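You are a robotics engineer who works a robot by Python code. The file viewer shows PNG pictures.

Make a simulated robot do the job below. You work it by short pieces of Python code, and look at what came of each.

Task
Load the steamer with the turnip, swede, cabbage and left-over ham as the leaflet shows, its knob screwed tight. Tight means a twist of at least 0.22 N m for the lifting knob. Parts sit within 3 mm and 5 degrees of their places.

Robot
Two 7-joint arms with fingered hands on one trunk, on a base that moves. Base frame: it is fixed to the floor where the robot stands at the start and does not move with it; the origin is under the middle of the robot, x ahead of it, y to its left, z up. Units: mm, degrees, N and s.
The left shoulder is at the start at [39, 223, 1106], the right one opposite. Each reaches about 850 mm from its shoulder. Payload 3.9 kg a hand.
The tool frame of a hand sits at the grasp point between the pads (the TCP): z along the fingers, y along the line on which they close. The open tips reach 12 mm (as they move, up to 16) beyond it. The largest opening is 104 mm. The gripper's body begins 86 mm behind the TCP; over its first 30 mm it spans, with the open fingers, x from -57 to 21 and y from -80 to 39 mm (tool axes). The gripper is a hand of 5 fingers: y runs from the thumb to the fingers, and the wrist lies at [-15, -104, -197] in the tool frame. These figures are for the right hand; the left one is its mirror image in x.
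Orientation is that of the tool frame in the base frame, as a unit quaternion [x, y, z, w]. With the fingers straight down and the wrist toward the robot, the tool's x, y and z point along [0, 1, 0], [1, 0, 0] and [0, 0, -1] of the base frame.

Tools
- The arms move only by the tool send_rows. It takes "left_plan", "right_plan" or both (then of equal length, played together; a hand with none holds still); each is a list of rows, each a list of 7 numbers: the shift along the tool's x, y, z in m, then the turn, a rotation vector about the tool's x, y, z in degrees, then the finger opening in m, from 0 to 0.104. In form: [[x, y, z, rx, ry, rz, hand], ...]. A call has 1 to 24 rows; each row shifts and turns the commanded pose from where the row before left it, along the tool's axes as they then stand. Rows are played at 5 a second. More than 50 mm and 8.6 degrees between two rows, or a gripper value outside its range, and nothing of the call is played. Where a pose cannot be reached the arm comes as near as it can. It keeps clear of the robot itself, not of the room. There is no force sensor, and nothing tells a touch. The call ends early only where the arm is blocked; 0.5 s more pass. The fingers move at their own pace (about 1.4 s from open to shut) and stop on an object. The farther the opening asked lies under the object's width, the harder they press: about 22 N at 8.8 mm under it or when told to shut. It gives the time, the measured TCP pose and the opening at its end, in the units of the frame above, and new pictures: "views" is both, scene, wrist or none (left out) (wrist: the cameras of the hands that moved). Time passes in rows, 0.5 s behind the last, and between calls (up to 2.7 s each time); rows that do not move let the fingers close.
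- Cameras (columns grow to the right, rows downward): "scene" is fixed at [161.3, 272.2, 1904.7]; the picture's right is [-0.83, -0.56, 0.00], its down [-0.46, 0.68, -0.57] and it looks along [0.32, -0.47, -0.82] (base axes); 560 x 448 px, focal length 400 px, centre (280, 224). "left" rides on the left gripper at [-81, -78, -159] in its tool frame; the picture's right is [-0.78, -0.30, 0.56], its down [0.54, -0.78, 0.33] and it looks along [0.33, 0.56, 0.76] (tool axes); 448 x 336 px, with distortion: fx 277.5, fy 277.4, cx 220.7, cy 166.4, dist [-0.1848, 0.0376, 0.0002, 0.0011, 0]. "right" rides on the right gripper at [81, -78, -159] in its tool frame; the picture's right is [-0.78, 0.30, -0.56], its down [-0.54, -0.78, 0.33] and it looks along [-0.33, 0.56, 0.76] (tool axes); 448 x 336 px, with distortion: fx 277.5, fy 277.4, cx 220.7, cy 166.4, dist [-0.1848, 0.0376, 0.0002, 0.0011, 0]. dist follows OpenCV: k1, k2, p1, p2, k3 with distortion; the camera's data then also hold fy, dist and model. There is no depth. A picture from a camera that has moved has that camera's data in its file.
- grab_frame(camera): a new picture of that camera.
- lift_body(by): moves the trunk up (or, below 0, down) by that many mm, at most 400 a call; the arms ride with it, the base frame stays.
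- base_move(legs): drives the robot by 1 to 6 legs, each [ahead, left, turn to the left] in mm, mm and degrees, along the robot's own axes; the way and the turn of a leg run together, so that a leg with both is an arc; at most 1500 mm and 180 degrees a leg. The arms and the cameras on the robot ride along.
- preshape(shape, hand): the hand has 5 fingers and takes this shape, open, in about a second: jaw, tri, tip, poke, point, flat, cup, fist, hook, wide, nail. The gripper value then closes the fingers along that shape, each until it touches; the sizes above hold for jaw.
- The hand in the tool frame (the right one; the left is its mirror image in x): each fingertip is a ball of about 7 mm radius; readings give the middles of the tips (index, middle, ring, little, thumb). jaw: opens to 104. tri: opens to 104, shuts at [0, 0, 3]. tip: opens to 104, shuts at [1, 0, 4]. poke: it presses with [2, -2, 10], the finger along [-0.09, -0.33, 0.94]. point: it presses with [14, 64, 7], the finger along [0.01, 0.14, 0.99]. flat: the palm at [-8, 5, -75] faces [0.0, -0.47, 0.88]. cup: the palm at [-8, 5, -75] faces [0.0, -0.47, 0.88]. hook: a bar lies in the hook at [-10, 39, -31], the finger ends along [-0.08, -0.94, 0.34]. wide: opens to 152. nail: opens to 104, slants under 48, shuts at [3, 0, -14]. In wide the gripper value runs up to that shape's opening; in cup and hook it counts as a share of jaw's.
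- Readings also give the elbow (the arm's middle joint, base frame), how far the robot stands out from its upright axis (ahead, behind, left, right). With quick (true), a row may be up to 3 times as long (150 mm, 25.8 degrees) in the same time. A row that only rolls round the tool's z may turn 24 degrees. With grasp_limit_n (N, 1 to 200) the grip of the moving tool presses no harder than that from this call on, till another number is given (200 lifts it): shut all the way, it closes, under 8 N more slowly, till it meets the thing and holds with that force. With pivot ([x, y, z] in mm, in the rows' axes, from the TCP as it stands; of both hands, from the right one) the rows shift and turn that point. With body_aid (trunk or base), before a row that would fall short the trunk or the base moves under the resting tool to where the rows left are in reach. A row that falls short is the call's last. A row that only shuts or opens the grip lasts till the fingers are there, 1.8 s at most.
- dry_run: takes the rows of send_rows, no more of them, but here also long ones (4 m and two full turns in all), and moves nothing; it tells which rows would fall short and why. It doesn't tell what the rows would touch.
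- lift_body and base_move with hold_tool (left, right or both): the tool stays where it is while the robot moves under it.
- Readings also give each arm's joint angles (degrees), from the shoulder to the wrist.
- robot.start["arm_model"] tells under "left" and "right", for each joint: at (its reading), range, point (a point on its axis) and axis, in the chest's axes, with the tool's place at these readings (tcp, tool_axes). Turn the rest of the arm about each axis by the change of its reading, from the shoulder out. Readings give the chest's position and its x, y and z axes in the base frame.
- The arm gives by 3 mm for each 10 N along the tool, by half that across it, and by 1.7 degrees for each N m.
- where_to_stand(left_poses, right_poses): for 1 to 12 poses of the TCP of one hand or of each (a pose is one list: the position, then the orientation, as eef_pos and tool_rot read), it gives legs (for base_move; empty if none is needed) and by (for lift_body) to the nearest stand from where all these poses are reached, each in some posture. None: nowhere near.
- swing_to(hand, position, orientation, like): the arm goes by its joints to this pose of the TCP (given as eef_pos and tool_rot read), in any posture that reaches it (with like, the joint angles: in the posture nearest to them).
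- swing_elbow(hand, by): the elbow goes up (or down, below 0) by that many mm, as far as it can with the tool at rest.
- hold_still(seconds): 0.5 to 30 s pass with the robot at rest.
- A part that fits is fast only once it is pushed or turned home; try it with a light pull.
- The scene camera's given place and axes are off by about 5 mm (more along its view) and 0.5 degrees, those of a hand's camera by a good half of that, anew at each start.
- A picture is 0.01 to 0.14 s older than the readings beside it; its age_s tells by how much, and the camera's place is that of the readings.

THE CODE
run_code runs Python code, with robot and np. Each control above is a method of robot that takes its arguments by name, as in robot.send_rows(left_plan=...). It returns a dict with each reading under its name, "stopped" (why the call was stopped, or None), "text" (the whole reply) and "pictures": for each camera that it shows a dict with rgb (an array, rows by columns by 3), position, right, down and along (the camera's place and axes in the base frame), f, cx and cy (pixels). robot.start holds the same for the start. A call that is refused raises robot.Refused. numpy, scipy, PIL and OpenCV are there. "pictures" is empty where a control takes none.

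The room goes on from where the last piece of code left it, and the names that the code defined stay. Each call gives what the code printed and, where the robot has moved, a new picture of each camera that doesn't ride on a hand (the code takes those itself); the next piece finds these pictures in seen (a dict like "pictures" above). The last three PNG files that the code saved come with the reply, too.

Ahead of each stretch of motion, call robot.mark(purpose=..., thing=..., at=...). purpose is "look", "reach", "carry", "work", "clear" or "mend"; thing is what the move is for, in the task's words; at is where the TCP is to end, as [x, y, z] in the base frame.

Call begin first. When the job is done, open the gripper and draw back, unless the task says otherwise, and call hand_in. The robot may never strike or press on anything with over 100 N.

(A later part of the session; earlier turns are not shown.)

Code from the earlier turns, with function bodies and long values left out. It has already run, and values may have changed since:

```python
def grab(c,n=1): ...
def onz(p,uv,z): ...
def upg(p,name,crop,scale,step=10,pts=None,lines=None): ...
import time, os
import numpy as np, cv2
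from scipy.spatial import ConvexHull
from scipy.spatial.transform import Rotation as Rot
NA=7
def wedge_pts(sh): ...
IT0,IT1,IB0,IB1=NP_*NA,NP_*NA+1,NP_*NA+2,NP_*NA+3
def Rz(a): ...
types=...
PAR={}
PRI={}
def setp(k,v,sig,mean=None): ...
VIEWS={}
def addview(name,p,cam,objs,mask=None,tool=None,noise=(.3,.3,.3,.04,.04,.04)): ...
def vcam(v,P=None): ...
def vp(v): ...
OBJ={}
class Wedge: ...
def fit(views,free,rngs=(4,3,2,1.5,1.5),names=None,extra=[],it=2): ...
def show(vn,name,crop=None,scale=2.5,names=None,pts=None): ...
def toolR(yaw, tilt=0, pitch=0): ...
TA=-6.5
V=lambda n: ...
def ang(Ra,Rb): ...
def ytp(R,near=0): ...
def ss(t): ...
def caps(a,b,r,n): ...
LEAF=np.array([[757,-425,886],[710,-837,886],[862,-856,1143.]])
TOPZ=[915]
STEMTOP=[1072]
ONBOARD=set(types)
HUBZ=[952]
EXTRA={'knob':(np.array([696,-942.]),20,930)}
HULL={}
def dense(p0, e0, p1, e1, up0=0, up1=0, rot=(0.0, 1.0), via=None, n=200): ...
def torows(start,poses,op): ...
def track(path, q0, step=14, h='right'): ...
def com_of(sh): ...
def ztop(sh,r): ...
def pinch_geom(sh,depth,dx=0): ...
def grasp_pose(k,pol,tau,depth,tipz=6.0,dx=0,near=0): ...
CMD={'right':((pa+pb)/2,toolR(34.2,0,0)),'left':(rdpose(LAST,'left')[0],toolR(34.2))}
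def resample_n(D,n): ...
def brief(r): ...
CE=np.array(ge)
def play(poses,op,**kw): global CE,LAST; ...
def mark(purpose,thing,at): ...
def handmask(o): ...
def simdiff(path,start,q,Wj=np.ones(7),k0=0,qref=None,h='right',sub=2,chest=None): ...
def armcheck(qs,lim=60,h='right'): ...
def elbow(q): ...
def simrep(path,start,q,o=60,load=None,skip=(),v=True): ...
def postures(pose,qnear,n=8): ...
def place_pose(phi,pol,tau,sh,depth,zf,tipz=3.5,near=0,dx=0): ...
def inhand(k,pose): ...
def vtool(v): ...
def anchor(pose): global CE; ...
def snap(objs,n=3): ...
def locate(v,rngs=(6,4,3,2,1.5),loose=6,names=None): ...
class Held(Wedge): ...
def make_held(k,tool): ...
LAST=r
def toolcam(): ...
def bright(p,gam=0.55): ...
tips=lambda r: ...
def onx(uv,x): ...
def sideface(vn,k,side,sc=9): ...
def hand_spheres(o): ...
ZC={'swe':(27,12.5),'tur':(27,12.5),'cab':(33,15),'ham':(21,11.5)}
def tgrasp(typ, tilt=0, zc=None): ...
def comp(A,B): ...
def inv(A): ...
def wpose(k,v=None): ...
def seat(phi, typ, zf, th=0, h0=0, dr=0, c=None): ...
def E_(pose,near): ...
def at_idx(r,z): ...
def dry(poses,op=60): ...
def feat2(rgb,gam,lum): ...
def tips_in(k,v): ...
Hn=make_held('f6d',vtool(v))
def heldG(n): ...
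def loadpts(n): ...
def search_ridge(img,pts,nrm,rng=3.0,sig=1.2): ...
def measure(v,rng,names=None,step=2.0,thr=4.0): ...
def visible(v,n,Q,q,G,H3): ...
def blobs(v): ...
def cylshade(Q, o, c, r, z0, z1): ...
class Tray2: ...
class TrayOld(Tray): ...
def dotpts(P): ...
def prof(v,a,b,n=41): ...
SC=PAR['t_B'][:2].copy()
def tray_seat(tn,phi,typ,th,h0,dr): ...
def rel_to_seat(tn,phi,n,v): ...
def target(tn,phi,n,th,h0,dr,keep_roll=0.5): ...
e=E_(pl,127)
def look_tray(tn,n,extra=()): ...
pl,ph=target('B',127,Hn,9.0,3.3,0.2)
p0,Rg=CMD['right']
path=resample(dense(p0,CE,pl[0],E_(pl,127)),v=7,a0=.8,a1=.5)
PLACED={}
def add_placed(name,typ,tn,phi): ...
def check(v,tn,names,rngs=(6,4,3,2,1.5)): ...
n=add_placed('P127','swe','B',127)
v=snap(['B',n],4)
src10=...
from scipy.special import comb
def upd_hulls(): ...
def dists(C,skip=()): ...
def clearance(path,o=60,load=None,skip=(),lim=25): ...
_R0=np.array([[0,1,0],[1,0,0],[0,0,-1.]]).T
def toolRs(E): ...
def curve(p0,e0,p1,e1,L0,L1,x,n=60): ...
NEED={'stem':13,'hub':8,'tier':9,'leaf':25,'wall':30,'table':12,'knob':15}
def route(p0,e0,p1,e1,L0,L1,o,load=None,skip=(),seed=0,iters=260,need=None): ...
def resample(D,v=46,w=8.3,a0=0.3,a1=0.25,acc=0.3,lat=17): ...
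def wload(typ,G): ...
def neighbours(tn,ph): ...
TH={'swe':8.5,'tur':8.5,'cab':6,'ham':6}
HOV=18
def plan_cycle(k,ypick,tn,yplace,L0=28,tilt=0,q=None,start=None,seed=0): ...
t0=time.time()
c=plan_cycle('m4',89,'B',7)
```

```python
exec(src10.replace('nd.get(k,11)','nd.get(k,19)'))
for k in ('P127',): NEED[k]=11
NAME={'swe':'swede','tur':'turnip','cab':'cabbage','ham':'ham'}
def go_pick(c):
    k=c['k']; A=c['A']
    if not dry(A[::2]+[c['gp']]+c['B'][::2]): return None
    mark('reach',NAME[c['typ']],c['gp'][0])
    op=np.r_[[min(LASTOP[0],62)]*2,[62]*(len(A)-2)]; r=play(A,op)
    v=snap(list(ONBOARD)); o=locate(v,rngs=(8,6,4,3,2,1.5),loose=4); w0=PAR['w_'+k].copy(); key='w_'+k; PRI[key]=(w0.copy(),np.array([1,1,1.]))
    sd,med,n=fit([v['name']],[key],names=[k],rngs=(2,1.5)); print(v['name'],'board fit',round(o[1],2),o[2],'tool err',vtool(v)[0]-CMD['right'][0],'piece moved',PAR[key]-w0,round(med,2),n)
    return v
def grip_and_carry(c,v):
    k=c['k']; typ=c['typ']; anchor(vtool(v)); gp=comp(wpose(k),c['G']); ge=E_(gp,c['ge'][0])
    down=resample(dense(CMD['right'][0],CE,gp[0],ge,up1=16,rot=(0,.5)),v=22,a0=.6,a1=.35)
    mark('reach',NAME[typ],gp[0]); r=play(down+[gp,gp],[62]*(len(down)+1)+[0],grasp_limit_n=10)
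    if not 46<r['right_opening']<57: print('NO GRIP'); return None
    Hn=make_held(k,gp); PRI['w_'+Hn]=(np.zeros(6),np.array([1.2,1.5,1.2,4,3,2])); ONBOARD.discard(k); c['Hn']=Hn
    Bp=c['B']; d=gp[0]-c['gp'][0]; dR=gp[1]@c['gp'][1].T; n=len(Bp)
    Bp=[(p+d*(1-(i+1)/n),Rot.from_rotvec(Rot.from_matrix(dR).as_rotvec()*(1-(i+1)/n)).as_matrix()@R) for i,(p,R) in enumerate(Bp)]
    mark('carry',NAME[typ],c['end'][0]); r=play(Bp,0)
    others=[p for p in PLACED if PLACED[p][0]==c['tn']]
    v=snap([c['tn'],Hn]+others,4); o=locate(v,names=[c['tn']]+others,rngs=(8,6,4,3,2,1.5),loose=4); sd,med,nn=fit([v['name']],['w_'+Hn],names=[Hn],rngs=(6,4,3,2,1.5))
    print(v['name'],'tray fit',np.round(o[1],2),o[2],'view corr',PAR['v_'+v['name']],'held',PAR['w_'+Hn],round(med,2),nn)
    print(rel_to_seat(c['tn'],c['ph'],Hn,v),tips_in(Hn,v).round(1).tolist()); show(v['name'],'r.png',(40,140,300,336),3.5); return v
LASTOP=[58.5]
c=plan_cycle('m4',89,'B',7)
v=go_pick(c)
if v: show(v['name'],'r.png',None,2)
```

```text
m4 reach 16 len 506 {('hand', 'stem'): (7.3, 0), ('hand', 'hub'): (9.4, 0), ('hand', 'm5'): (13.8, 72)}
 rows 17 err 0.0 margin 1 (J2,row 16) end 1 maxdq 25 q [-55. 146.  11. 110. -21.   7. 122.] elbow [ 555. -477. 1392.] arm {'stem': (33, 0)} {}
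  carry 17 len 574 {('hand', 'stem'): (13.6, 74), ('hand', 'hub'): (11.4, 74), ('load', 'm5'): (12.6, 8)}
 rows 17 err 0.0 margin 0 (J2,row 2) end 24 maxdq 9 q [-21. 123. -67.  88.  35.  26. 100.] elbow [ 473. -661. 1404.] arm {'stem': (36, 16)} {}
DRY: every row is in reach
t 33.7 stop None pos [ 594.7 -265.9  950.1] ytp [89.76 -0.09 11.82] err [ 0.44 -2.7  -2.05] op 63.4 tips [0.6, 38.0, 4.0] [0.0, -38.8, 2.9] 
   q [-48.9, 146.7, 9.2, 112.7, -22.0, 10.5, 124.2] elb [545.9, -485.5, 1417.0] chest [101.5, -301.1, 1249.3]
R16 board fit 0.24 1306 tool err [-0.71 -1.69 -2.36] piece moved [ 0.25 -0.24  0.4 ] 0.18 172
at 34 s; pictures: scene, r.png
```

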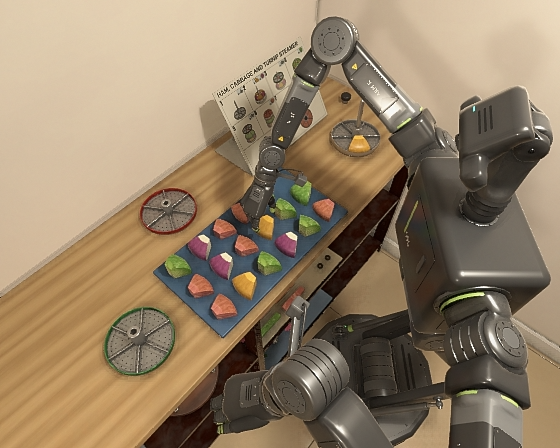

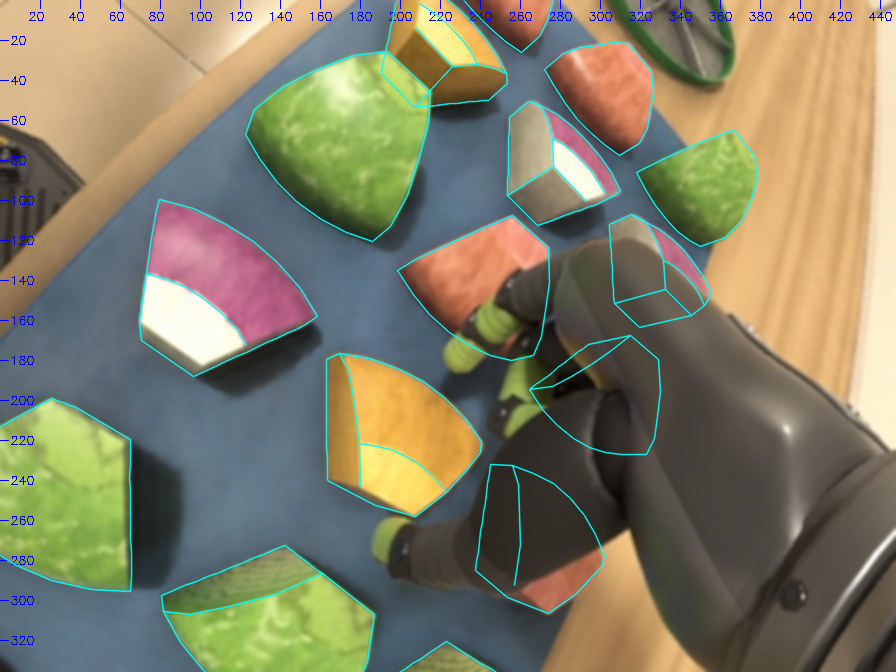

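```python
v=grip_and_carry(c,v)
```

```text
t 36.3 stop None pos [ 597.8 -264.4  919.4] ytp [89.81  0.37 11.59] err [ 3.33 -0.95 -0.75] op 49.8 tips [0.8, 31.6, 3.7] [0.3, -33.0, 2.5] 
   q [-54.6, 146.5, 10.7, 110.5, -22.2, 7.2, 122.6] elb [554.3, -476.4, 1393.3] chest [101.6, -301.2, 1249.3]
t 40.8 stop None pos [ 630.9 -771.6  942.3] ytp [ 6.64 -0.16 19.57] err [1.11 0.4  1.44] op 0.1 tips [7.7, 2.2, 3.7] [0.2, -5.8, 2.0] 
   q [4.0, 119.4, -73.5, 88.6, -10.2, 22.7, 133.7] elb [421.4, -710.2, 1392.6] chest [102.9, -303.1, 1252.0]
R17 tray fit 0.25 516 view corr [-1.5  -0.72  0.51 -0.18 -0.17 -0.03] held [-0.    0.72 -1.5   1.38  6.18  3.67] 0.72 80
('heel', array([-2. ,  5.1, 13.4]), 'mid', array([-1. ,  3.5, 20.5]), 'yaw,tip,roll', array([ 3.6, 14.6,  2.2])) [[59.7, 6.6, 20.6], [51.4, -0.3, 23.2]]
at 41 s; pictures: scene, r.png
```

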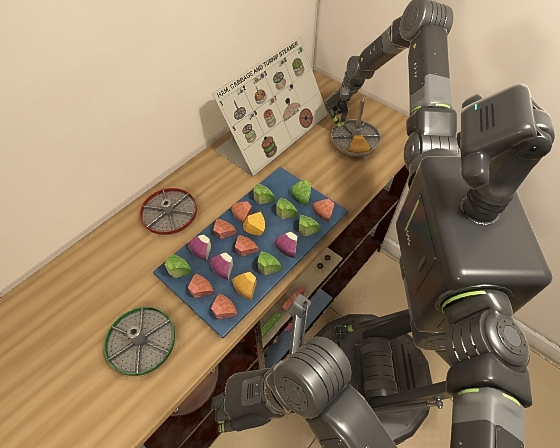

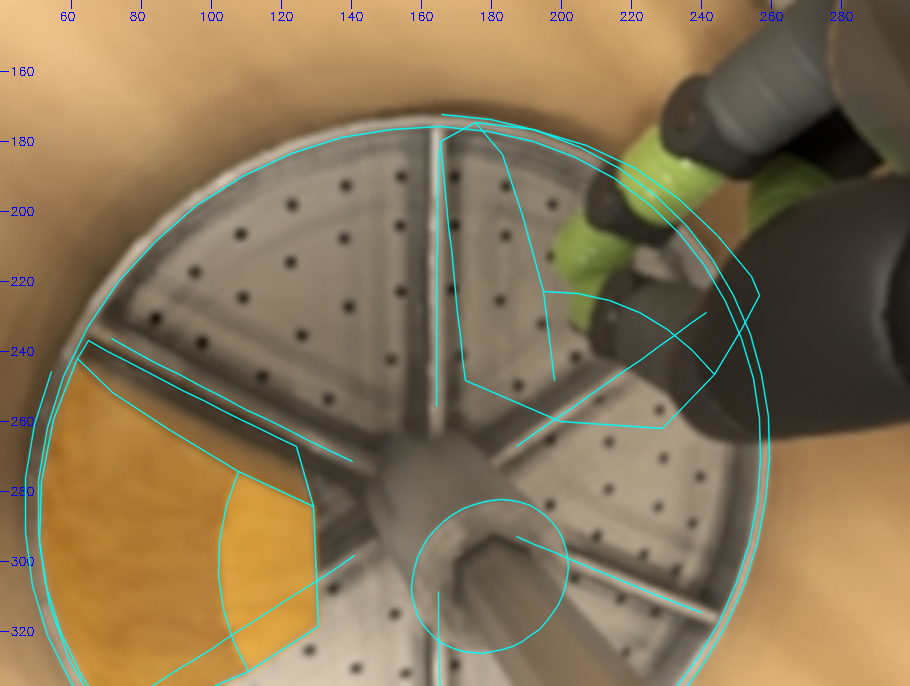

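```python
S9=grab('scene',8); vs=addview('S9',S9,'scene',list(ONBOARD)+['m4b']); types['m4b']='swe'
c0=onz(vp(vs),(254.5,223.5),912); setp('w_m4b',[c0[0],c0[1],90],[20,20,30]); OBJ['m4b']=Wedge('m4b','swe','zb'); print(c0,PAR['w_m4'])
bst=None
for y0 in (50,70,90,110,130):
    PAR['w_m4b']=np.array([c0[0],c0[1],y0],float); sd,med,n=fit(['S9'],['w_m4b'],names=['m4b'],rngs=(4,3,2,1.5)); print(PAR['w_m4b'],med,n)
    if bst is None or med<bst[0]: bst=(med,PAR['w_m4b'].copy())
PAR['w_m4b']=bst[1]
for k in ONBOARD:
    w0=PAR['w_'+k].copy(); pr=PRI['w_'+k]; PRI['w_'+k]=(w0.copy(),np.array([10,10,10.])); fit(['S9'],['w_'+k],names=[k],rngs=(2,1.5)); print(k,(PAR['w_'+k]-w0).round(1),end='; '); PAR['w_'+k]=w0; PRI['w_'+k]=pr
upg(S9,'s.png',(205,175,315,275),10); show('S9','r.png',(205,175,315,275),10)
```

```text
[ 627.01 -256.45  912.  ] [ 594.46 -268.8    89.92]
[ 619.1  -256.39   46.84] 0.48861630097415965 21
[ 623.19 -260.6    83.74] 0.43462077424268425 35
[ 621.67 -260.59   96.82] 0.47680926979874133 33
[ 622.9  -260.26  105.59] 0.36704183678304647 31
[ 623.6  -260.38  108.89] 0.31799084467568334 31
f5 [ 0.5 -0.1 -0.4]; n3 [ 0.1 -0.2 -1.2]; n2 [ 0.3 -0.   0.7]; f3 [-0.1  0.3  1.2]; f4 [ 2.5  1.1 -4.5]; m6 [-0.3  0.3 -0. ]; n6 [-0.3  0.2 -1.4]; f2 [ 0.3 -0.2  0. ]; m1 [-0.2 -0.2  0. ]; n1 [-0.2 -0.  -0.1]; m2 [ 0.   0.  -0.5]; m5 [-2.1 -3.7 -0.6]; f1 [ 0.2  0.1 -0.3]; n5 [-0.3 -0.1  0.1]; m3 [-0.4  0.3  0.2]; n4 [-0.3  0.3 -0.4];
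at 41 s; pictures: s.png, r.png
```

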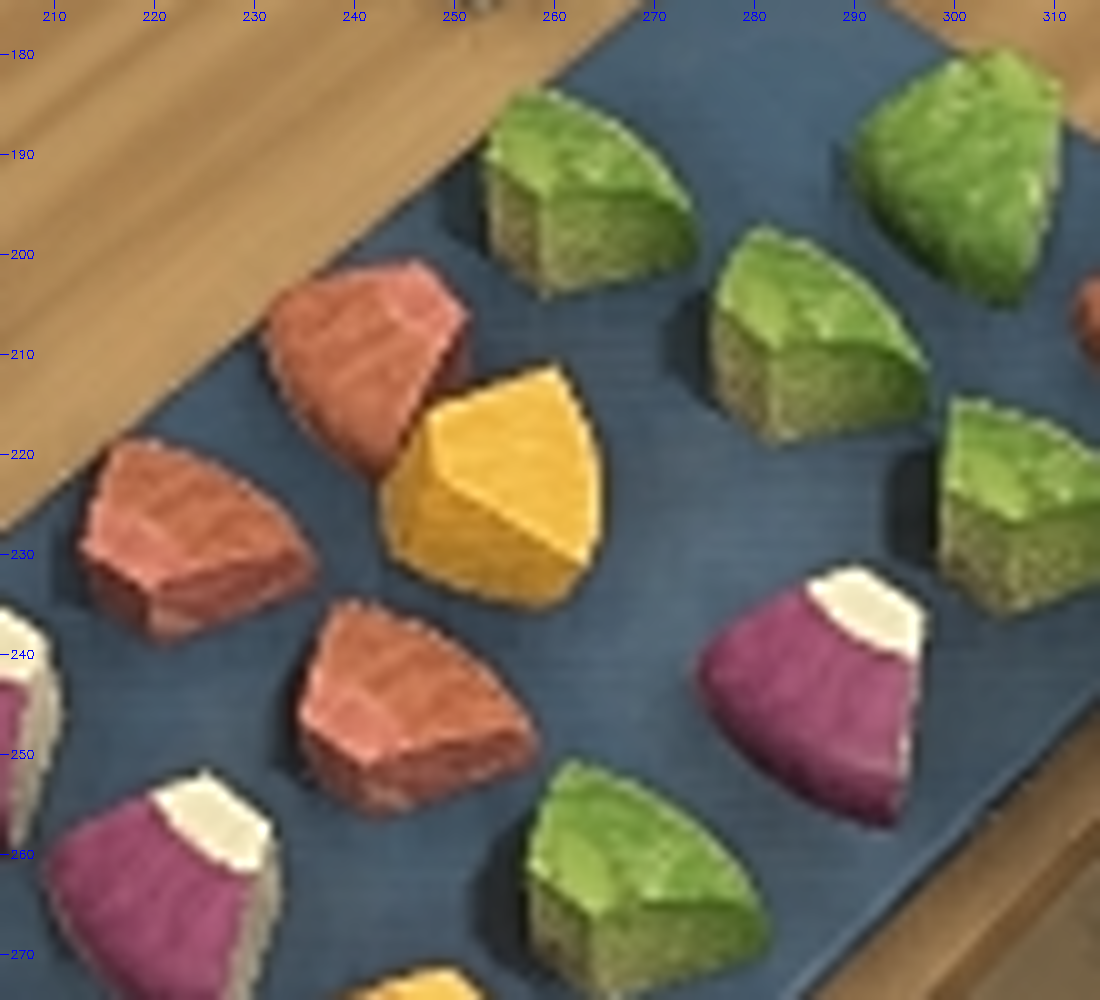

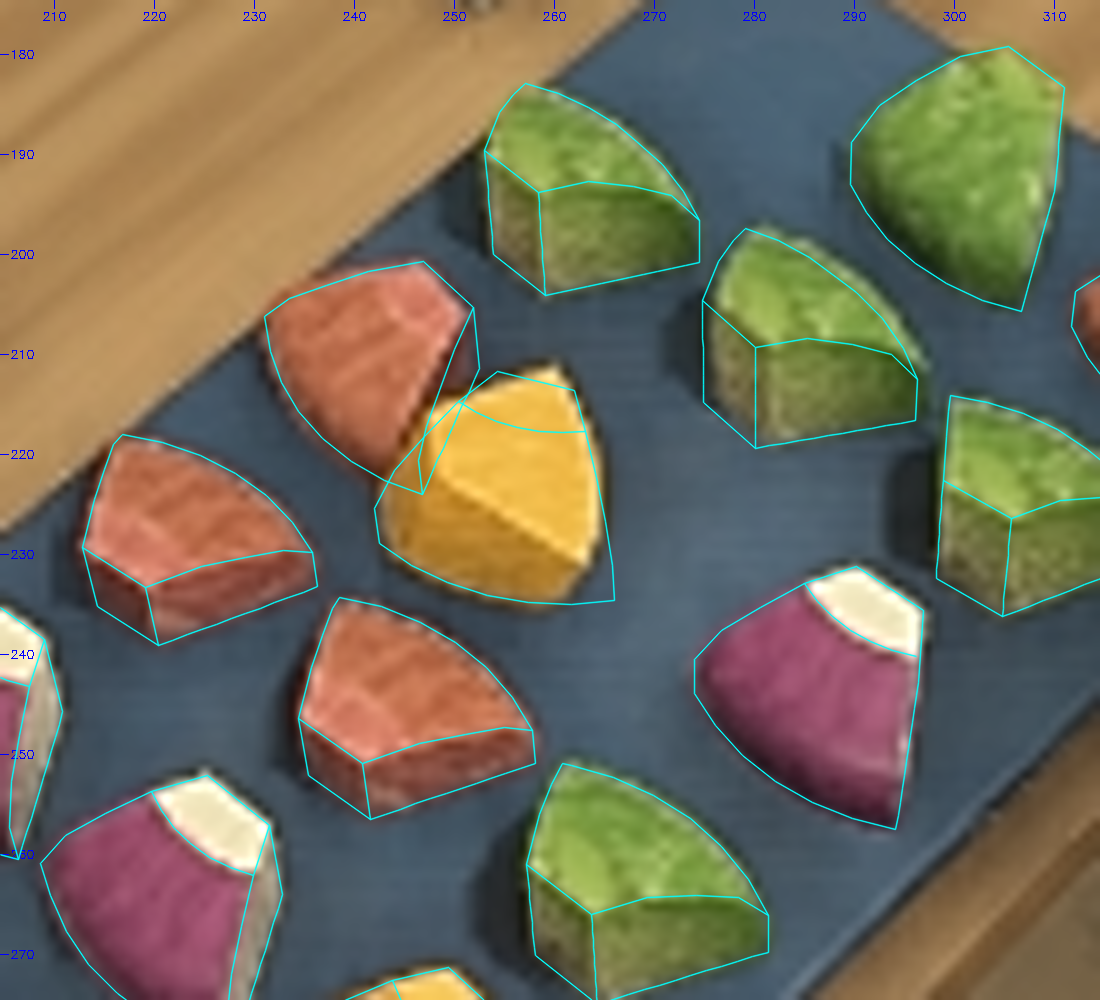

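```python
class Loose(Wedge):
    def __init__(s,name,typ,R0): s.name=name; s.typ=typ; s.keys=['w_'+name,'sh_'+typ]; s.R0=R0; s.c=com_of(PAR['sh_'+typ])[0]-[52,0,0]
    def pose(s,P,v=None):
        w=P['w_'+s.name]; R=Rot.from_rotvec(np.radians(w[3:])).as_matrix()@s.R0; return R,w[:3]-R@s.c
    def edges(s,v,X,uv):
        E=Wedge.edges(s,v,X,uv); o=vcam(v)[1]; R,t=s.pose(PAR); d=(o-t)/np.linalg.norm(o-t)
        if -R[:,2]@d>.2:
            h=set(ConvexHull(uv).vertices)
            for i,j in [(0,IB0),(NA-1,IB1),(IB0,IB1)]+[(a,a+1) for a in range(NA-1)]:
                if not(i in h and j in h): E.append((i,j,.8))
        return E
def flipR(nu,beta): return Rz(nu+180)@Rot.from_euler('y',beta,degrees=True).as_matrix()@Rot.from_euler('x',180,degrees=True).as_matrix()
def onboard_block(n,z): return dict(fn=lambda P:np.array([(OBJ[n].pts(P)[:,2].min()-z)*2]),keys=['w_'+n],w=np.ones(1),c=50)
vs=VIEWS['S9']; vs['objs']=list(ONBOARD)+['U']; types['U']='swe'
for k in ('f4','m5'):
    n=k+'b'; types[n]=types[k]; setp('w_'+n,PAR['w_'+k],[10,10,10]); OBJ[n]=Wedge(n,types[k],'zb'); ONBOARD.discard(k); ONBOARD.add(n)
vs['objs']=list(ONBOARD)+['U']
for nu,be in ((34,25),(45,15),(25,35)):
    OBJ['U']=Loose('U','swe',flipR(nu,be)); setp('w_U',[625,-257,917,0,0,0],[15,15,8,20,20,20])
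    sd,med,n=fit(['S9'],['w_U'],names=['U'],rngs=(4,3,2,1.5,1.2),extra=[onboard_block('U',897)]); R,t=OBJ['U'].pose(PAR); print(PAR['w_U'][:3],'narrow end',-R[:,0],'side',R[:,1],med,n)
fit(['S9'],['w_f4b','w_m5b'],names=['f4b','m5b'],rngs=(3,2,1.5)); print(PAR['w_f4b'],PAR['w_m5b'])
ONBOARD.add('U'); upd_hulls(); show('S9','s.png',(215,185,305,260),11)
for tn,zf,hub,typ,zc in (('B',896.4,950,'swe',(14.5,12.5)),('g',953,1014,'cab',(16,14)),('r',1017,1059,'ham',(12.5,11.5))):
    HUBZ[0]=hub
    for th,tilt in ((11,0),(14,0),(16.5,0),(14,10),(14,-10),(11,-15),(11,15)):
        pl=comp(seat(7,typ,zf,th,6.5,.5),tgrasp(typ,tilt,zc)); cl=clearance([(pl[0]+[0,0,h],pl[1]) for h in range(0,90,6)],59,skip=['tier','table']+list(HULL)); c0=clearance([pl],59,skip=['tier','table']+list(HULL))
        print(tn,th,tilt,{k[1]:v for k,v in cl.items()},'at release',{k[1]:v[0] for k,v in c0.items()})
HUBZ[0]=950
```

```text
[ 626.39 -254.37  915.43] narrow end [0.66 0.63 0.41] side [-0.69  0.72  0.  ] 0.11010756514679858 53
[ 626.39 -254.39  915.41] narrow end [0.66 0.63 0.41] side [-0.69  0.72  0.  ] 0.11087738483660199 53
[ 626.4  -254.36  915.45] narrow end [0.66 0.63 0.42] side [-0.69  0.72  0.  ] 0.11483552174902344 53
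[ 687.2  -276.12   73.11] [ 582.62 -353.55 -103.37]
B 11 0 {'stem': (-9.6, 0), 'hub': (-1.5, 0)} at release {'stem': -9.6, 'hub': -1.5}
B 14 0 {'stem': (-0.1, 0), 'hub': (1.2, 0)} at release {'stem': -0.1, 'hub': 1.2}
B 16.5 0 {'stem': (7.9, 0), 'hub': (3.5, 0)} at release {'stem': 7.9, 'hub': 3.5}
B 14 10 {'stem': (-0.7, 0), 'hub': (1.3, 0)} at release {'stem': -0.7, 'hub': 1.3}
B 14 -10 {'stem': (8.0, 0), 'hub': (1.3, 0)} at release {'stem': 8.0, 'hub': 1.3}
B 11 -15 {'stem': (5.6, 0), 'hub': (-1.3, 0)} at release {'stem': 5.6, 'hub': -1.3}
B 11 15 {'stem': (-3.6, 0), 'hub': (-1.3, 0)} at release {'stem': -3.6, 'hub': -1.3}
g 11 0 {'stem': (2.6, 0), 'hub': (-5.0, 0)} at release {'stem': 2.6, 'hub': -5.0}
g 14 0 {'stem': (5.4, 0), 'hub': (-2.1, 0)} at release {'stem': 5.4, 'hub': -2.1}
g 16.5 0 {'stem': (7.9, 0), 'hub': (1.0, 0)} at release {'stem': 7.9, 'hub': 1.0}
g 14 10 {'stem': (5.7, 0), 'hub': (-1.9, 0)} at release {'stem': 5.7, 'hub': -1.9}
g 14 -10 {'stem': (5.7, 0), 'hub': (-1.9, 0)} at release {'stem': 5.7, 'hub': -1.9}
g 11 -15 {'stem': (3.4, 0), 'hub': (-4.2, 0)} at release {'stem': 3.4, 'hub': -4.2}
g 11 15 {'stem': (3.4, 0), 'hub': (-4.2, 0)} at release {'stem': 3.4, 'hub': -4.2}
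r 11 0 {'stem': (2.7, 0), 'hub': (-2.4, 0)} at release {'stem': 2.7, 'hub': -2.4}
r 14 0 {'stem': (5.3, 0), 'hub': (0.0, 0)} at release {'stem': 5.3, 'hub': 0.0}
r 16.5 0 {'stem': (7.7, 0), 'hub': (1.6, 0)} at release {'stem': 7.7, 'hub': 1.6}
r 14 10 {'stem': (5.6, 0), 'hub': (0.0, 0)} at release {'stem': 5.6, 'hub': 0.0}
r 14 -10 {'stem': (5.6, 0), 'hub': (0.0, 0)} at release {'stem': 5.6, 'hub': 0.0}
r 11 -15 {'stem': (3.5, 0), 'hub': (-2.4, 0)} at release {'stem': 3.5, 'hub': -2.4}
r 11 15 {'stem': (3.5, 0), 'hub': (-2.4, 0)} at release {'stem': 3.5, 'hub': -2.4}
at 41 s; pictures: s.png
```

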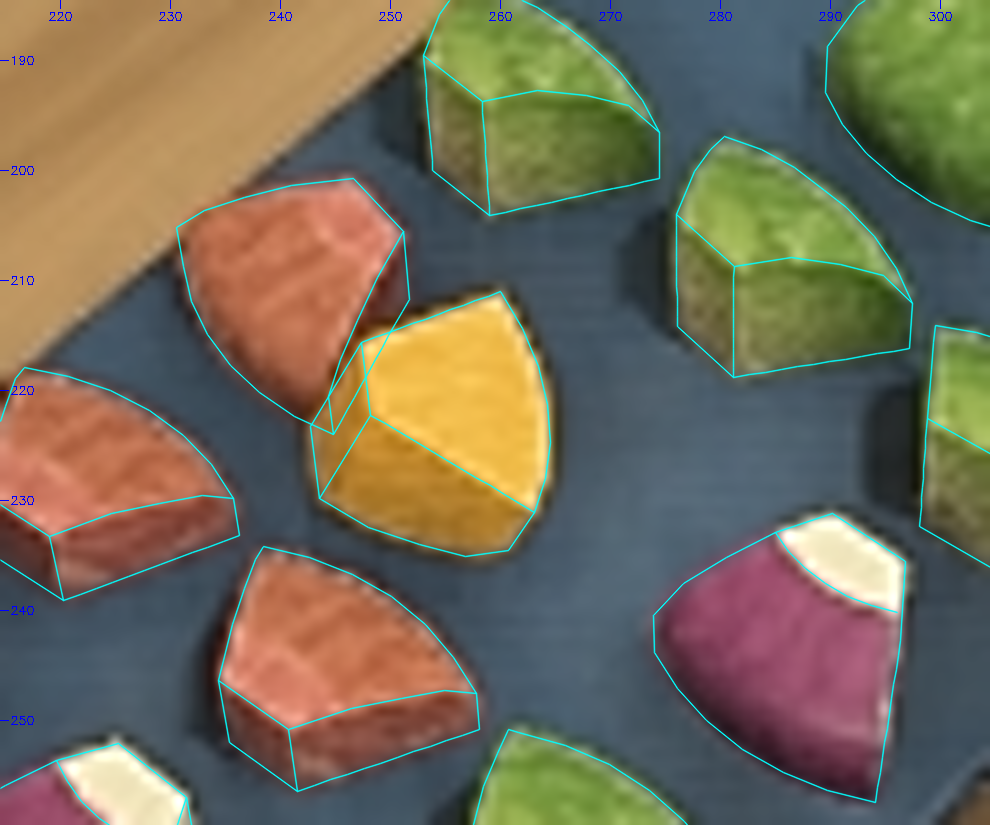

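```python
exec(src10.replace('nd.get(k,11)','nd.get(k,22)').replace("pl[0],pe,16,L1,54","pl[0],pe,LIFT[0],L1,54").replace("HOV-3.5","HOV-6.5"))
LIFT=[30]; NEED['P127']=11
ZC.update(swe=(14.5,12.3),tur=(14.5,12.3),cab=(17.5,14.5),ham=(13,11)); TH.update(swe=17,tur=17,cab=17.5,ham=17)
anchor(vtool(VIEWS['R17'])); LASTOP=[20]
c=plan_cycle('n4',87,'B',187,L0=12)
v=go_pick(c)
if v: show(v['name'],'r.png',None,2)
```

```text
n4 reach 16 len 553 {('hand', 'stem'): (10.0, 2), ('hand', 'hub'): (8.6, 0), ('hand', 'n5'): (7.7, 70), ('hand', 'n4'): (7.0, 74)}
 rows 17 err 0.0 margin 2 (J1,row 16) end 2 maxdq 13 q [-64. 128.  24. 129.  24. -18.  66.] elbow [ 564. -561. 1329.] arm {'stem': (46, 0)} {}
  carry 19 len 614 {('hand', 'stem'): (13.2, 70), ('hand', 'n5'): (7.5, 6)}
 rows 19 err 0.0 margin 1 (J2,row 4) end 20 maxdq 16 q [-13. 127. -76. 103. -23.  36. -34.] elbow [ 452. -663. 1429.] arm {'stem': (30, 18)} {}
DRY: every row is in reach
t 44.5 stop None pos [ 503.8 -254.8  945.1] ytp [86.79  0.04  1.37] err [ 0.83 -1.24 -0.83] op 63.6 tips [0.0, 37.5, 4.0] [-0.4, -39.0, 3.4] 
   q [-49.2, 143.3, 8.5, 132.1, -20.8, -14.1, 122.1] elb [545.4, -501.7, 1407.9] chest [100.6, -300.2, 1251.6]
R18 board fit 0.24 674 tool err [-0.71 -0.09 -0.81] piece moved [0.35 0.18 0.56] 0.29 164
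at 44 s; pictures: scene, r.png
```

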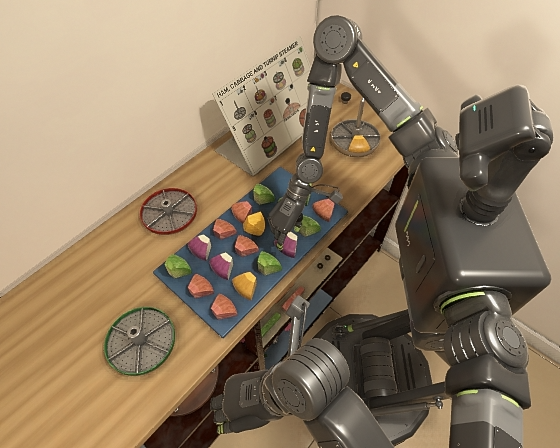

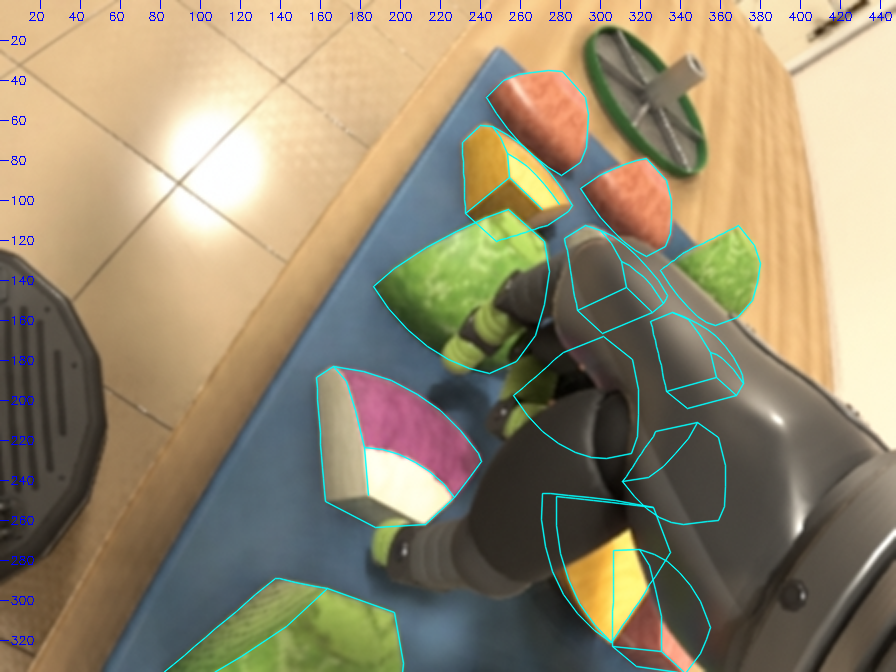

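```python
srcP=src10.replace('nd.get(k,11)','nd.get(k,22)').replace("pl[0],pe,16,L1,54","pl[0],pe,LIFT[0],L1,54").replace("HOV-3.5","HOV-6.5").replace("ge,L0,4,62","ge,L0,26,62")
exec(srcP); LIFT=[50]; NEED['P127']=11; TH.update(swe=17,tur=17,cab=17.5,ham=17)
k='n4'; anchor(vtool(v)); gp=comp(wpose(k),c['G']); ge=E_(gp,87)
down=resample(dense(CMD['right'][0],CE,gp[0],ge,up1=16,rot=(0,.5)),v=22,a0=.6,a1=.35)
mark('reach','turnip',gp[0]); r=play(down+[gp,gp],[62]*(len(down)+1)+[0],grasp_limit_n=12)
v=snap(list(ONBOARD)); locate(v,names=[x for x in ONBOARD if x not in(k,'U')],loose=3); sd,med,n=fit([v['name']],['w_'+k],names=[k],rngs=(4,3,2,1.5)); print(PAR['w_'+k],med,tips_in(k,v).round(1).tolist())
Hn=make_held(k,vtool(v)); PRI['w_'+Hn]=(np.zeros(6),np.array([1.2,1.5,1.2,4,3,2])); ONBOARD.discard(k); c['Hn']=Hn
mark('carry','turnip',c['end'][0])
p0,Rg=CMD['right']; r=play([(p0+[0,0,z],Rg) for z in (6,20,38,50)],0)
v=snap(list(ONBOARD)+[Hn]); locate(v,names=list(ONBOARD-{'U'}),loose=3); sd,med,n=fit([v['name']],['w_'+Hn],names=[Hn]); print(PAR['w_'+Hn],med,n,tips_in(Hn,v).round(1).tolist())
show(v['name'],'r.png',(120,110,320,320),4)
```

```text
t 47.8 stop None pos [ 503.  -257.   915.1] ytp [87.14  0.15  1.37] err [-0.28 -3.62  1.17] op 48.4 tips [-0.9, 31.5, 3.3] [-0.2, -32.3, 3.8] 
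   q [-56.2, 141.9, 10.3, 129.5, -22.5, -16.4, 119.9] elb [559.6, -499.7, 1378.3] chest [100.5, -300.0, 1251.6]
[ 502.8  -259.32   86.1 ] 0.3411704102552369 [[86.9, -0.2, 13.4], [23.1, -0.6, 14.4]]
t 49.0 stop None pos [ 502.1 -254.9  965. ] ytp [87.14  0.15  1.37] err [-1.18 -1.52  1.07] op 48.4 tips [-0.9, 31.5, 3.3] [-0.2, -32.3, 3.8] 
   q [-44.5, 142.9, 7.7, 133.5, -18.1, -11.2, 120.5] elb [535.5, -513.2, 1423.5] chest [100.2, -300.2, 1251.6]
[-0.76  0.47  1.28  0.39 -0.07 -0.08] 0.13717602072270327 151 [[87.7, -0.7, 12.1], [23.9, -1.2, 13.2]]
at 49 s; pictures: scene, r.png
```

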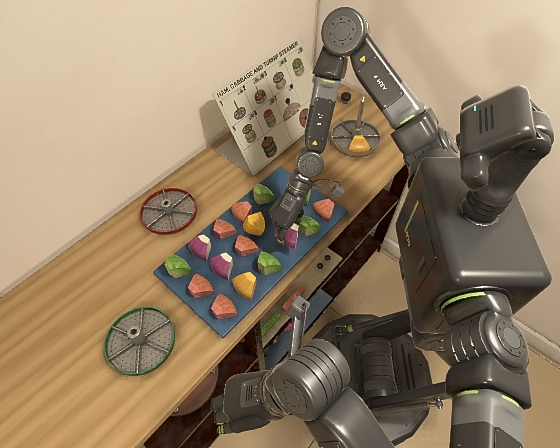

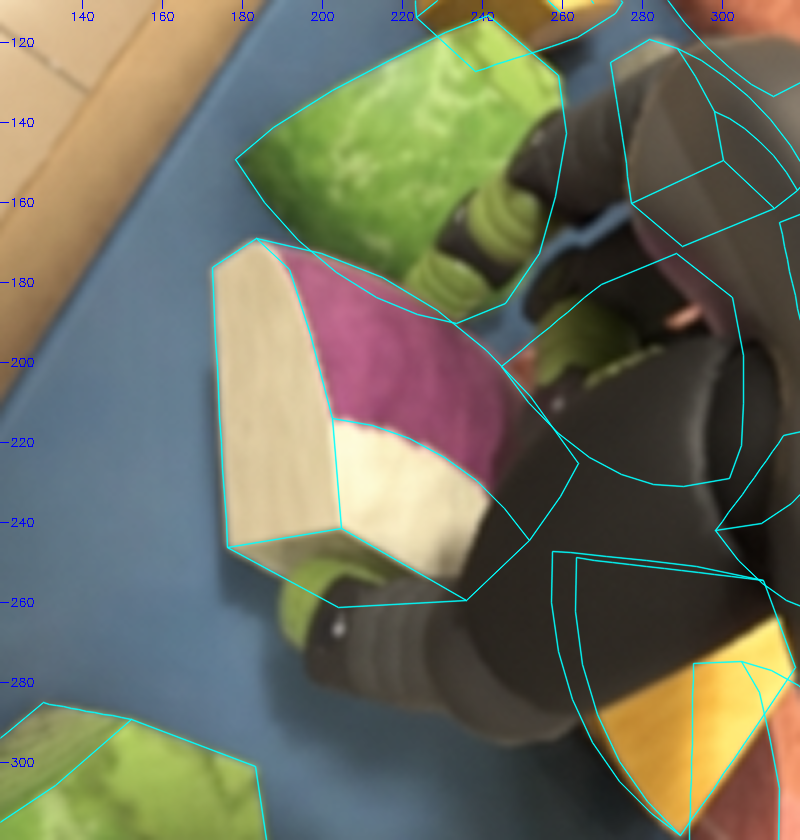

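```python
def carry_from_here(c,L0=0,seed=0):
    typ=c['typ']; Hn=c['Hn']; G=heldG(Hn); upd_hulls(); ws,ph=tray_seat(c['tn'],c['yplace'],typ,TH[typ],HOV,2.0); pl=comp(ws,G); pe=E_(pl,c['yplace'])
    L1=PAR['sh_'+typ][3]+4-HOV if neighbours(c['tn'],ph) else 10
    D,cl=route(CMD['right'][0],CE,pl[0],pe,L0,L1,54,loadpts(Hn),seed=seed); Bp=resample(D); print('carry',len(Bp),cl); simrep(Bp,CMD['right'],LAST['right_joint angles'],54,skip=list(HULL)+['stem','hub','tier','table']); return Bp
def at_pocket(c):
    Hn=c['Hn']
    if LAST['right_opening']<44: print('LOST'); return None
    others=[p for p in PLACED if PLACED[p][0]==c['tn']]
    v=snap([c['tn'],Hn]+others,4); o=locate(v,names=[c['tn']]+others,rngs=(8,6,4,3,2,1.5),loose=4); sd,med,nn=fit([v['name']],['w_'+Hn],names=[Hn],rngs=(5,4,3,2,1.5))
    print(v['name'],'tray fit',np.round(o[1],2),o[2],'view corr',PAR['v_'+v['name']],'held',PAR['w_'+Hn],round(med,2),nn)
    print(rel_to_seat(c['tn'],c['ph'],Hn,v),tips_in(Hn,v).round(1).tolist()); show(v['name'],'r.png',(40,140,300,336),3.5); return v
Bp=carry_from_here(c)
if dry(Bp): r=play(Bp,0); v=at_pocket(c)
```

```text
carry 17 {('hand', 'stem'): (13.0, 71)}
 rows 17 err 0.0 margin 6 (J2,row 0) end 21 maxdq 12 q [ -5. 126. -78. 102. -33.  39. -28.] elbow [ 430. -678. 1427.] arm {'stem': (30, 16)} {}
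DRY: every row is in reach
t 53.6 stop None pos [ 504.  -787.   938.5] ytp [187.85   0.29  18.37] err [ 1.06 -0.57  0.94] op 48.3 tips [0.8, 31.5, 3.9] [-0.2, -31.4, 3.0] 
   q [26.5, 124.0, -87.9, 103.3, -60.2, 53.1, -8.6] elb [360.0, -737.8, 1399.0] chest [100.1, -304.0, 1251.2]
R21 tray fit 0.17 465 view corr [ 1.7   0.57  1.6  -0.26 -0.17  0.22] held [-0.34  0.19 -0.65  0.94  1.66  1.21] 0.19 138
('heel', array([ 1.4, -1.3, 13.5]), 'mid', array([ 2.9, -1.7, 22.4]), 'yaw,tip,roll', array([ 1. , 18.8,  0.8])) [[87.6, 0.4, 14.4], [24.7, -0.3, 15.0]]
at 54 s; pictures: scene, r.png
```

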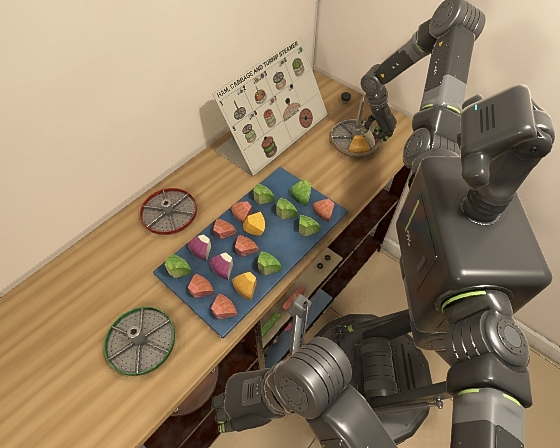

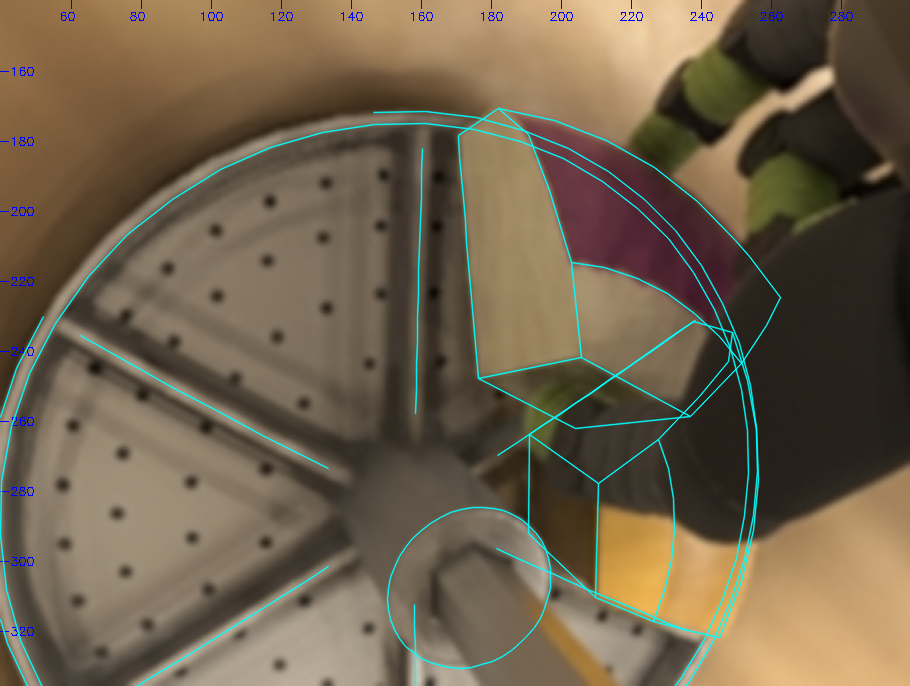

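```python
def shk(tn): return PAR[OBJ[tn].shk]
def lower_release(c,v,dr=-0.2,pitch=18.3,op=58.0):
    Hn=c['Hn']; tn=c['tn']; typ=c['typ']; anchor(vtool(v)); G=heldG(Hn); T=PAR['t_'+tn]; sh=shk(tn)
    th=pitch-ytp(G[1])[2]; pl=comp(tray_seat(tn,c['ph'],typ,th,0,dr)[0],G)
    ix=pl[0]+pl[1]@[0,31.6,3.7]; off=max(0,np.linalg.norm(ix[:2]-T[:2])-sh[0]); h0=T[3]+sh[1]+np.sqrt(49-min(off,6)**2)+0.6-ix[2]
    pl=(pl[0]+[0,0,h0],pl[1]); p0=CMD['right'][0]; d=pl[0]-p0; print('th %.1f h0 %.1f'%(th,h0),'move',d)
    n=3 if d[2]>-14 else 4; path=[]
    for fz,fx in zip({3:(.25,.7,1),4:(.15,.5,.85,1)}[n],{3:(.7,1,1),4:(.6,1,1,1)}[n]):
        path.append((p0+d*[fx,fx,fz],CMD['right'][1]@Rot.from_rotvec(fx*Rot.from_matrix(CMD['right'][1].T@pl[1]).as_rotvec()).as_matrix()))
    mark('carry',NAME[typ],pl[0]); r=play(path+[path[-1]]*2,[0]*(n+1)+[op]); LASTOP[0]=op
    nm=add_placed('%s%d'%(tn,round(c['ph'])%360),typ,tn,c['ph']); NEED[nm]=11; others=[p for p in PLACED if PLACED[p][0]==tn and p!=nm]
    v=snap([tn,nm]+others,4); o=locate(v,names=[tn]+others,rngs=(5,3,2,1.5),loose=3); check(v,tn,[nm]); anchor(vtool(v)); show(v['name'],'r.png',(40,140,300,336),3.5); return v
v=lower_release(c,v)
```

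```text
th 18.6 h0 5.7 move [ 1.96 -1.65 -7.84]
t 55.6 stop None pos [ 507.6 -789.8  929.9] ytp [187.31   1.02  18.58] err [ 3.51 -3.29  2.11] op 57.8 tips [0.5, 35.8, 4.5] [1.6, -36.8, 2.6] 
   q [28.5, 122.7, -89.2, 101.5, -59.9, 53.8, -9.3] elb [356.0, -742.0, 1389.5] chest [101.1, -303.1, 1247.9]
B187 ('heel', array([ 1.4,  0.3, -2.7]), 'mid', array([ 1.4,  0.5, -0.9]), 'yaw,tip,roll', array([-0.5,  3.6,  2.1])) 0.19 134
at 56 s; pictures: scene, r.png
```

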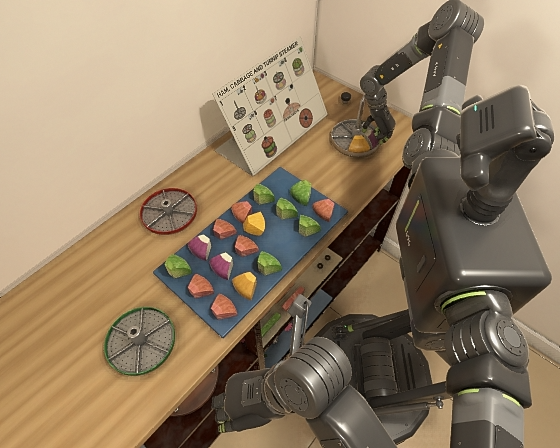

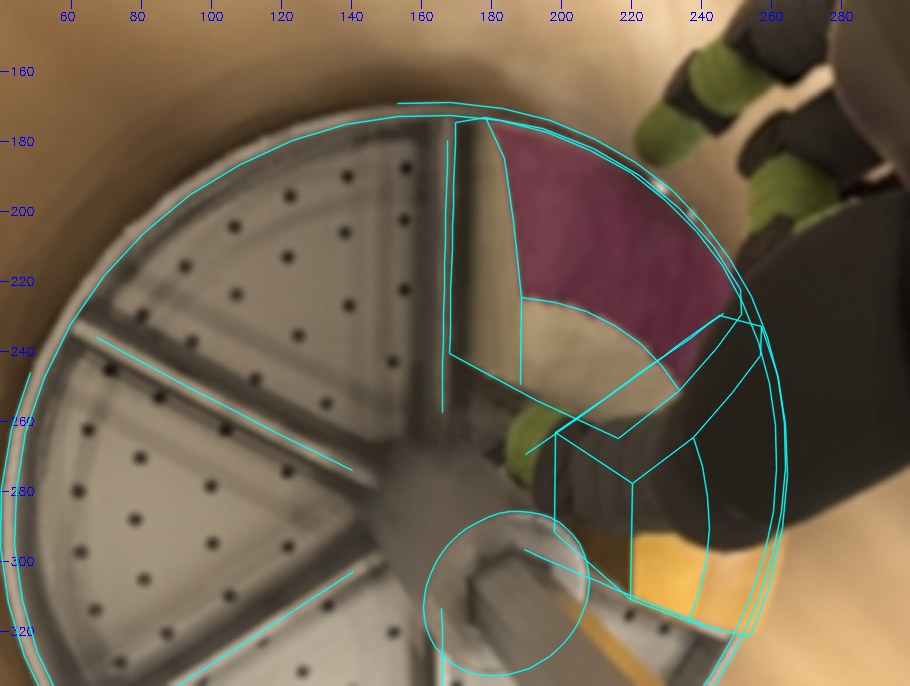

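```python
def _shade(s,v,Q,o,own):
    R,t=s.pose(PAR,v); sh=PAR[s.shk]; m=cylshade(Q,o,t[:2],sh[4]+2.5,t[2],t[2]+sh[5]-1)
    if own: m&=Q[:,2]<t[2]+sh[5]-4
    else: m|=(np.linalg.norm(Q[:,:2]-t[:2],axis=1)<92)&(Q[:,2]<t[2]+sh[1]+2.5)
    if s.stem: m|=cylshade(Q,o,t[:2],10,t[2]+sh[5],STEMTOP[0])
    return m
Tray2.shade=_shade
def check(v,tn,names,rngs=(5,3,2,1.5),vs=None):
    for n in names:
        try:
            sd,med,nn=fit(vs or [v['name']],['w_'+n],names=[n],rngs=rngs,extra=[onboard_block(n,PAR['t_'+tn][3])]); o=rel_to_seat(tn,PLACED[n][1],n,v); print(' ',n,'mid',o[3],'yaw,tip,roll',o[5],round(med,2),nn)
        except Exception as ex: print(' ',n,'not seen')
check(v,'B',['B187','P127'])
def grip_and_carry(c,v,F=12):
    k=c['k']; typ=c['typ']; anchor(vtool(v)); gp=comp(wpose(k),c['G']); ge=E_(gp,c['ge'][0])
    down=resample(dense(CMD['right'][0],CE,gp[0],ge,up1=16,rot=(0,.5)),v=22,a0=.6,a1=.35)
    mark('reach',NAME[typ],gp[0]); r=play(down+[gp,gp],[62]*(len(down)+1)+[0],grasp_limit_n=F)
    if not 45<r['right_opening']<55: print('NO GRIP'); return None
    v=snap(list(ONBOARD)); locate(v,names=[x for x in ONBOARD if x not in(k,'U')],loose=3) if len(ONBOARD)>3 else None
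    w0=PAR['w_'+k].copy(); PRI['w_'+k]=(w0,np.array([3,3,3.])); sd,med,n=fit([v['name']],['w_'+k],names=[k],rngs=(4,3,2,1.5)); tp=tips_in(k,v); print('gripped',PAR['w_'+k]-w0,round(med,2),tp.round(1).tolist())
    if abs(tp[0,1])>3.5 or abs(tp[1,1])>4 or tp[0,2]>16.5 or tp[1,2]-tp[0,2]>6: print('POOR GRIP'); return None
    Hn=make_held(k,vtool(v)); PRI['w_'+Hn]=(np.zeros(6),np.array([.6,.8,.5,3,2,1.5])); ONBOARD.discard(k); c['Hn']=Hn
    # CMD stays as commanded; the route is laid from there
    Bp=carry_from_here(c,L0=LIFT[0])
    if not dry(Bp): return None
    mark('carry',NAME[typ],c['end'][0]); r=play(Bp,0); return at_pocket(c)
c=plan_cycle('n2',82,'B',247)
v=go_pick(c)
if v: v=grip_and_carry(c,v)
```

```text
B187 mid [0.4 0.7 2.1] yaw,tip,roll [-1.1  4.7  0.9] 0.26 96
  P127 mid [2.2 0.4 0.4] yaw,tip,roll [ 0.2 -0.9  0.4] 0.12 58
n2 reach 22 len 756 {('hand', 'stem'): (7.9, 2), ('hand', 'hub'): (10.4, 0), ('hand', 'n3'): (15.2, 74)}
 rows 23 err 167.5 margin 0 (J7,row 15) end 0 maxdq 70 q [-66. 145.  45. 101. -59.  10. 163.] elbow [ 571. -463. 1348.] arm {'stem': (35, 0)} {}
  carry 27 len 890 {('hand', 'stem'): (12.8, 70)}
 rows 27 err 155.7 margin 0 (J1,row 0) end 23 maxdq 23 q [ -0. 124. -82.  97. -53.  29. -70.] elbow [ 421. -694. 1415.] arm {'stem': (31, 26)} {}
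DRY: right hand would fall short: row 19, 20, 21, 22, 23, 24 (row 19: joint 1, 6 at its end (1 is at the shoulder); short by 61.0 mm and 12.0 degrees; another posture of the arm reaches the last pose; with body_aid the robot looks for a place from which the rows are in reach)
at 56 s; pictures: scene
```

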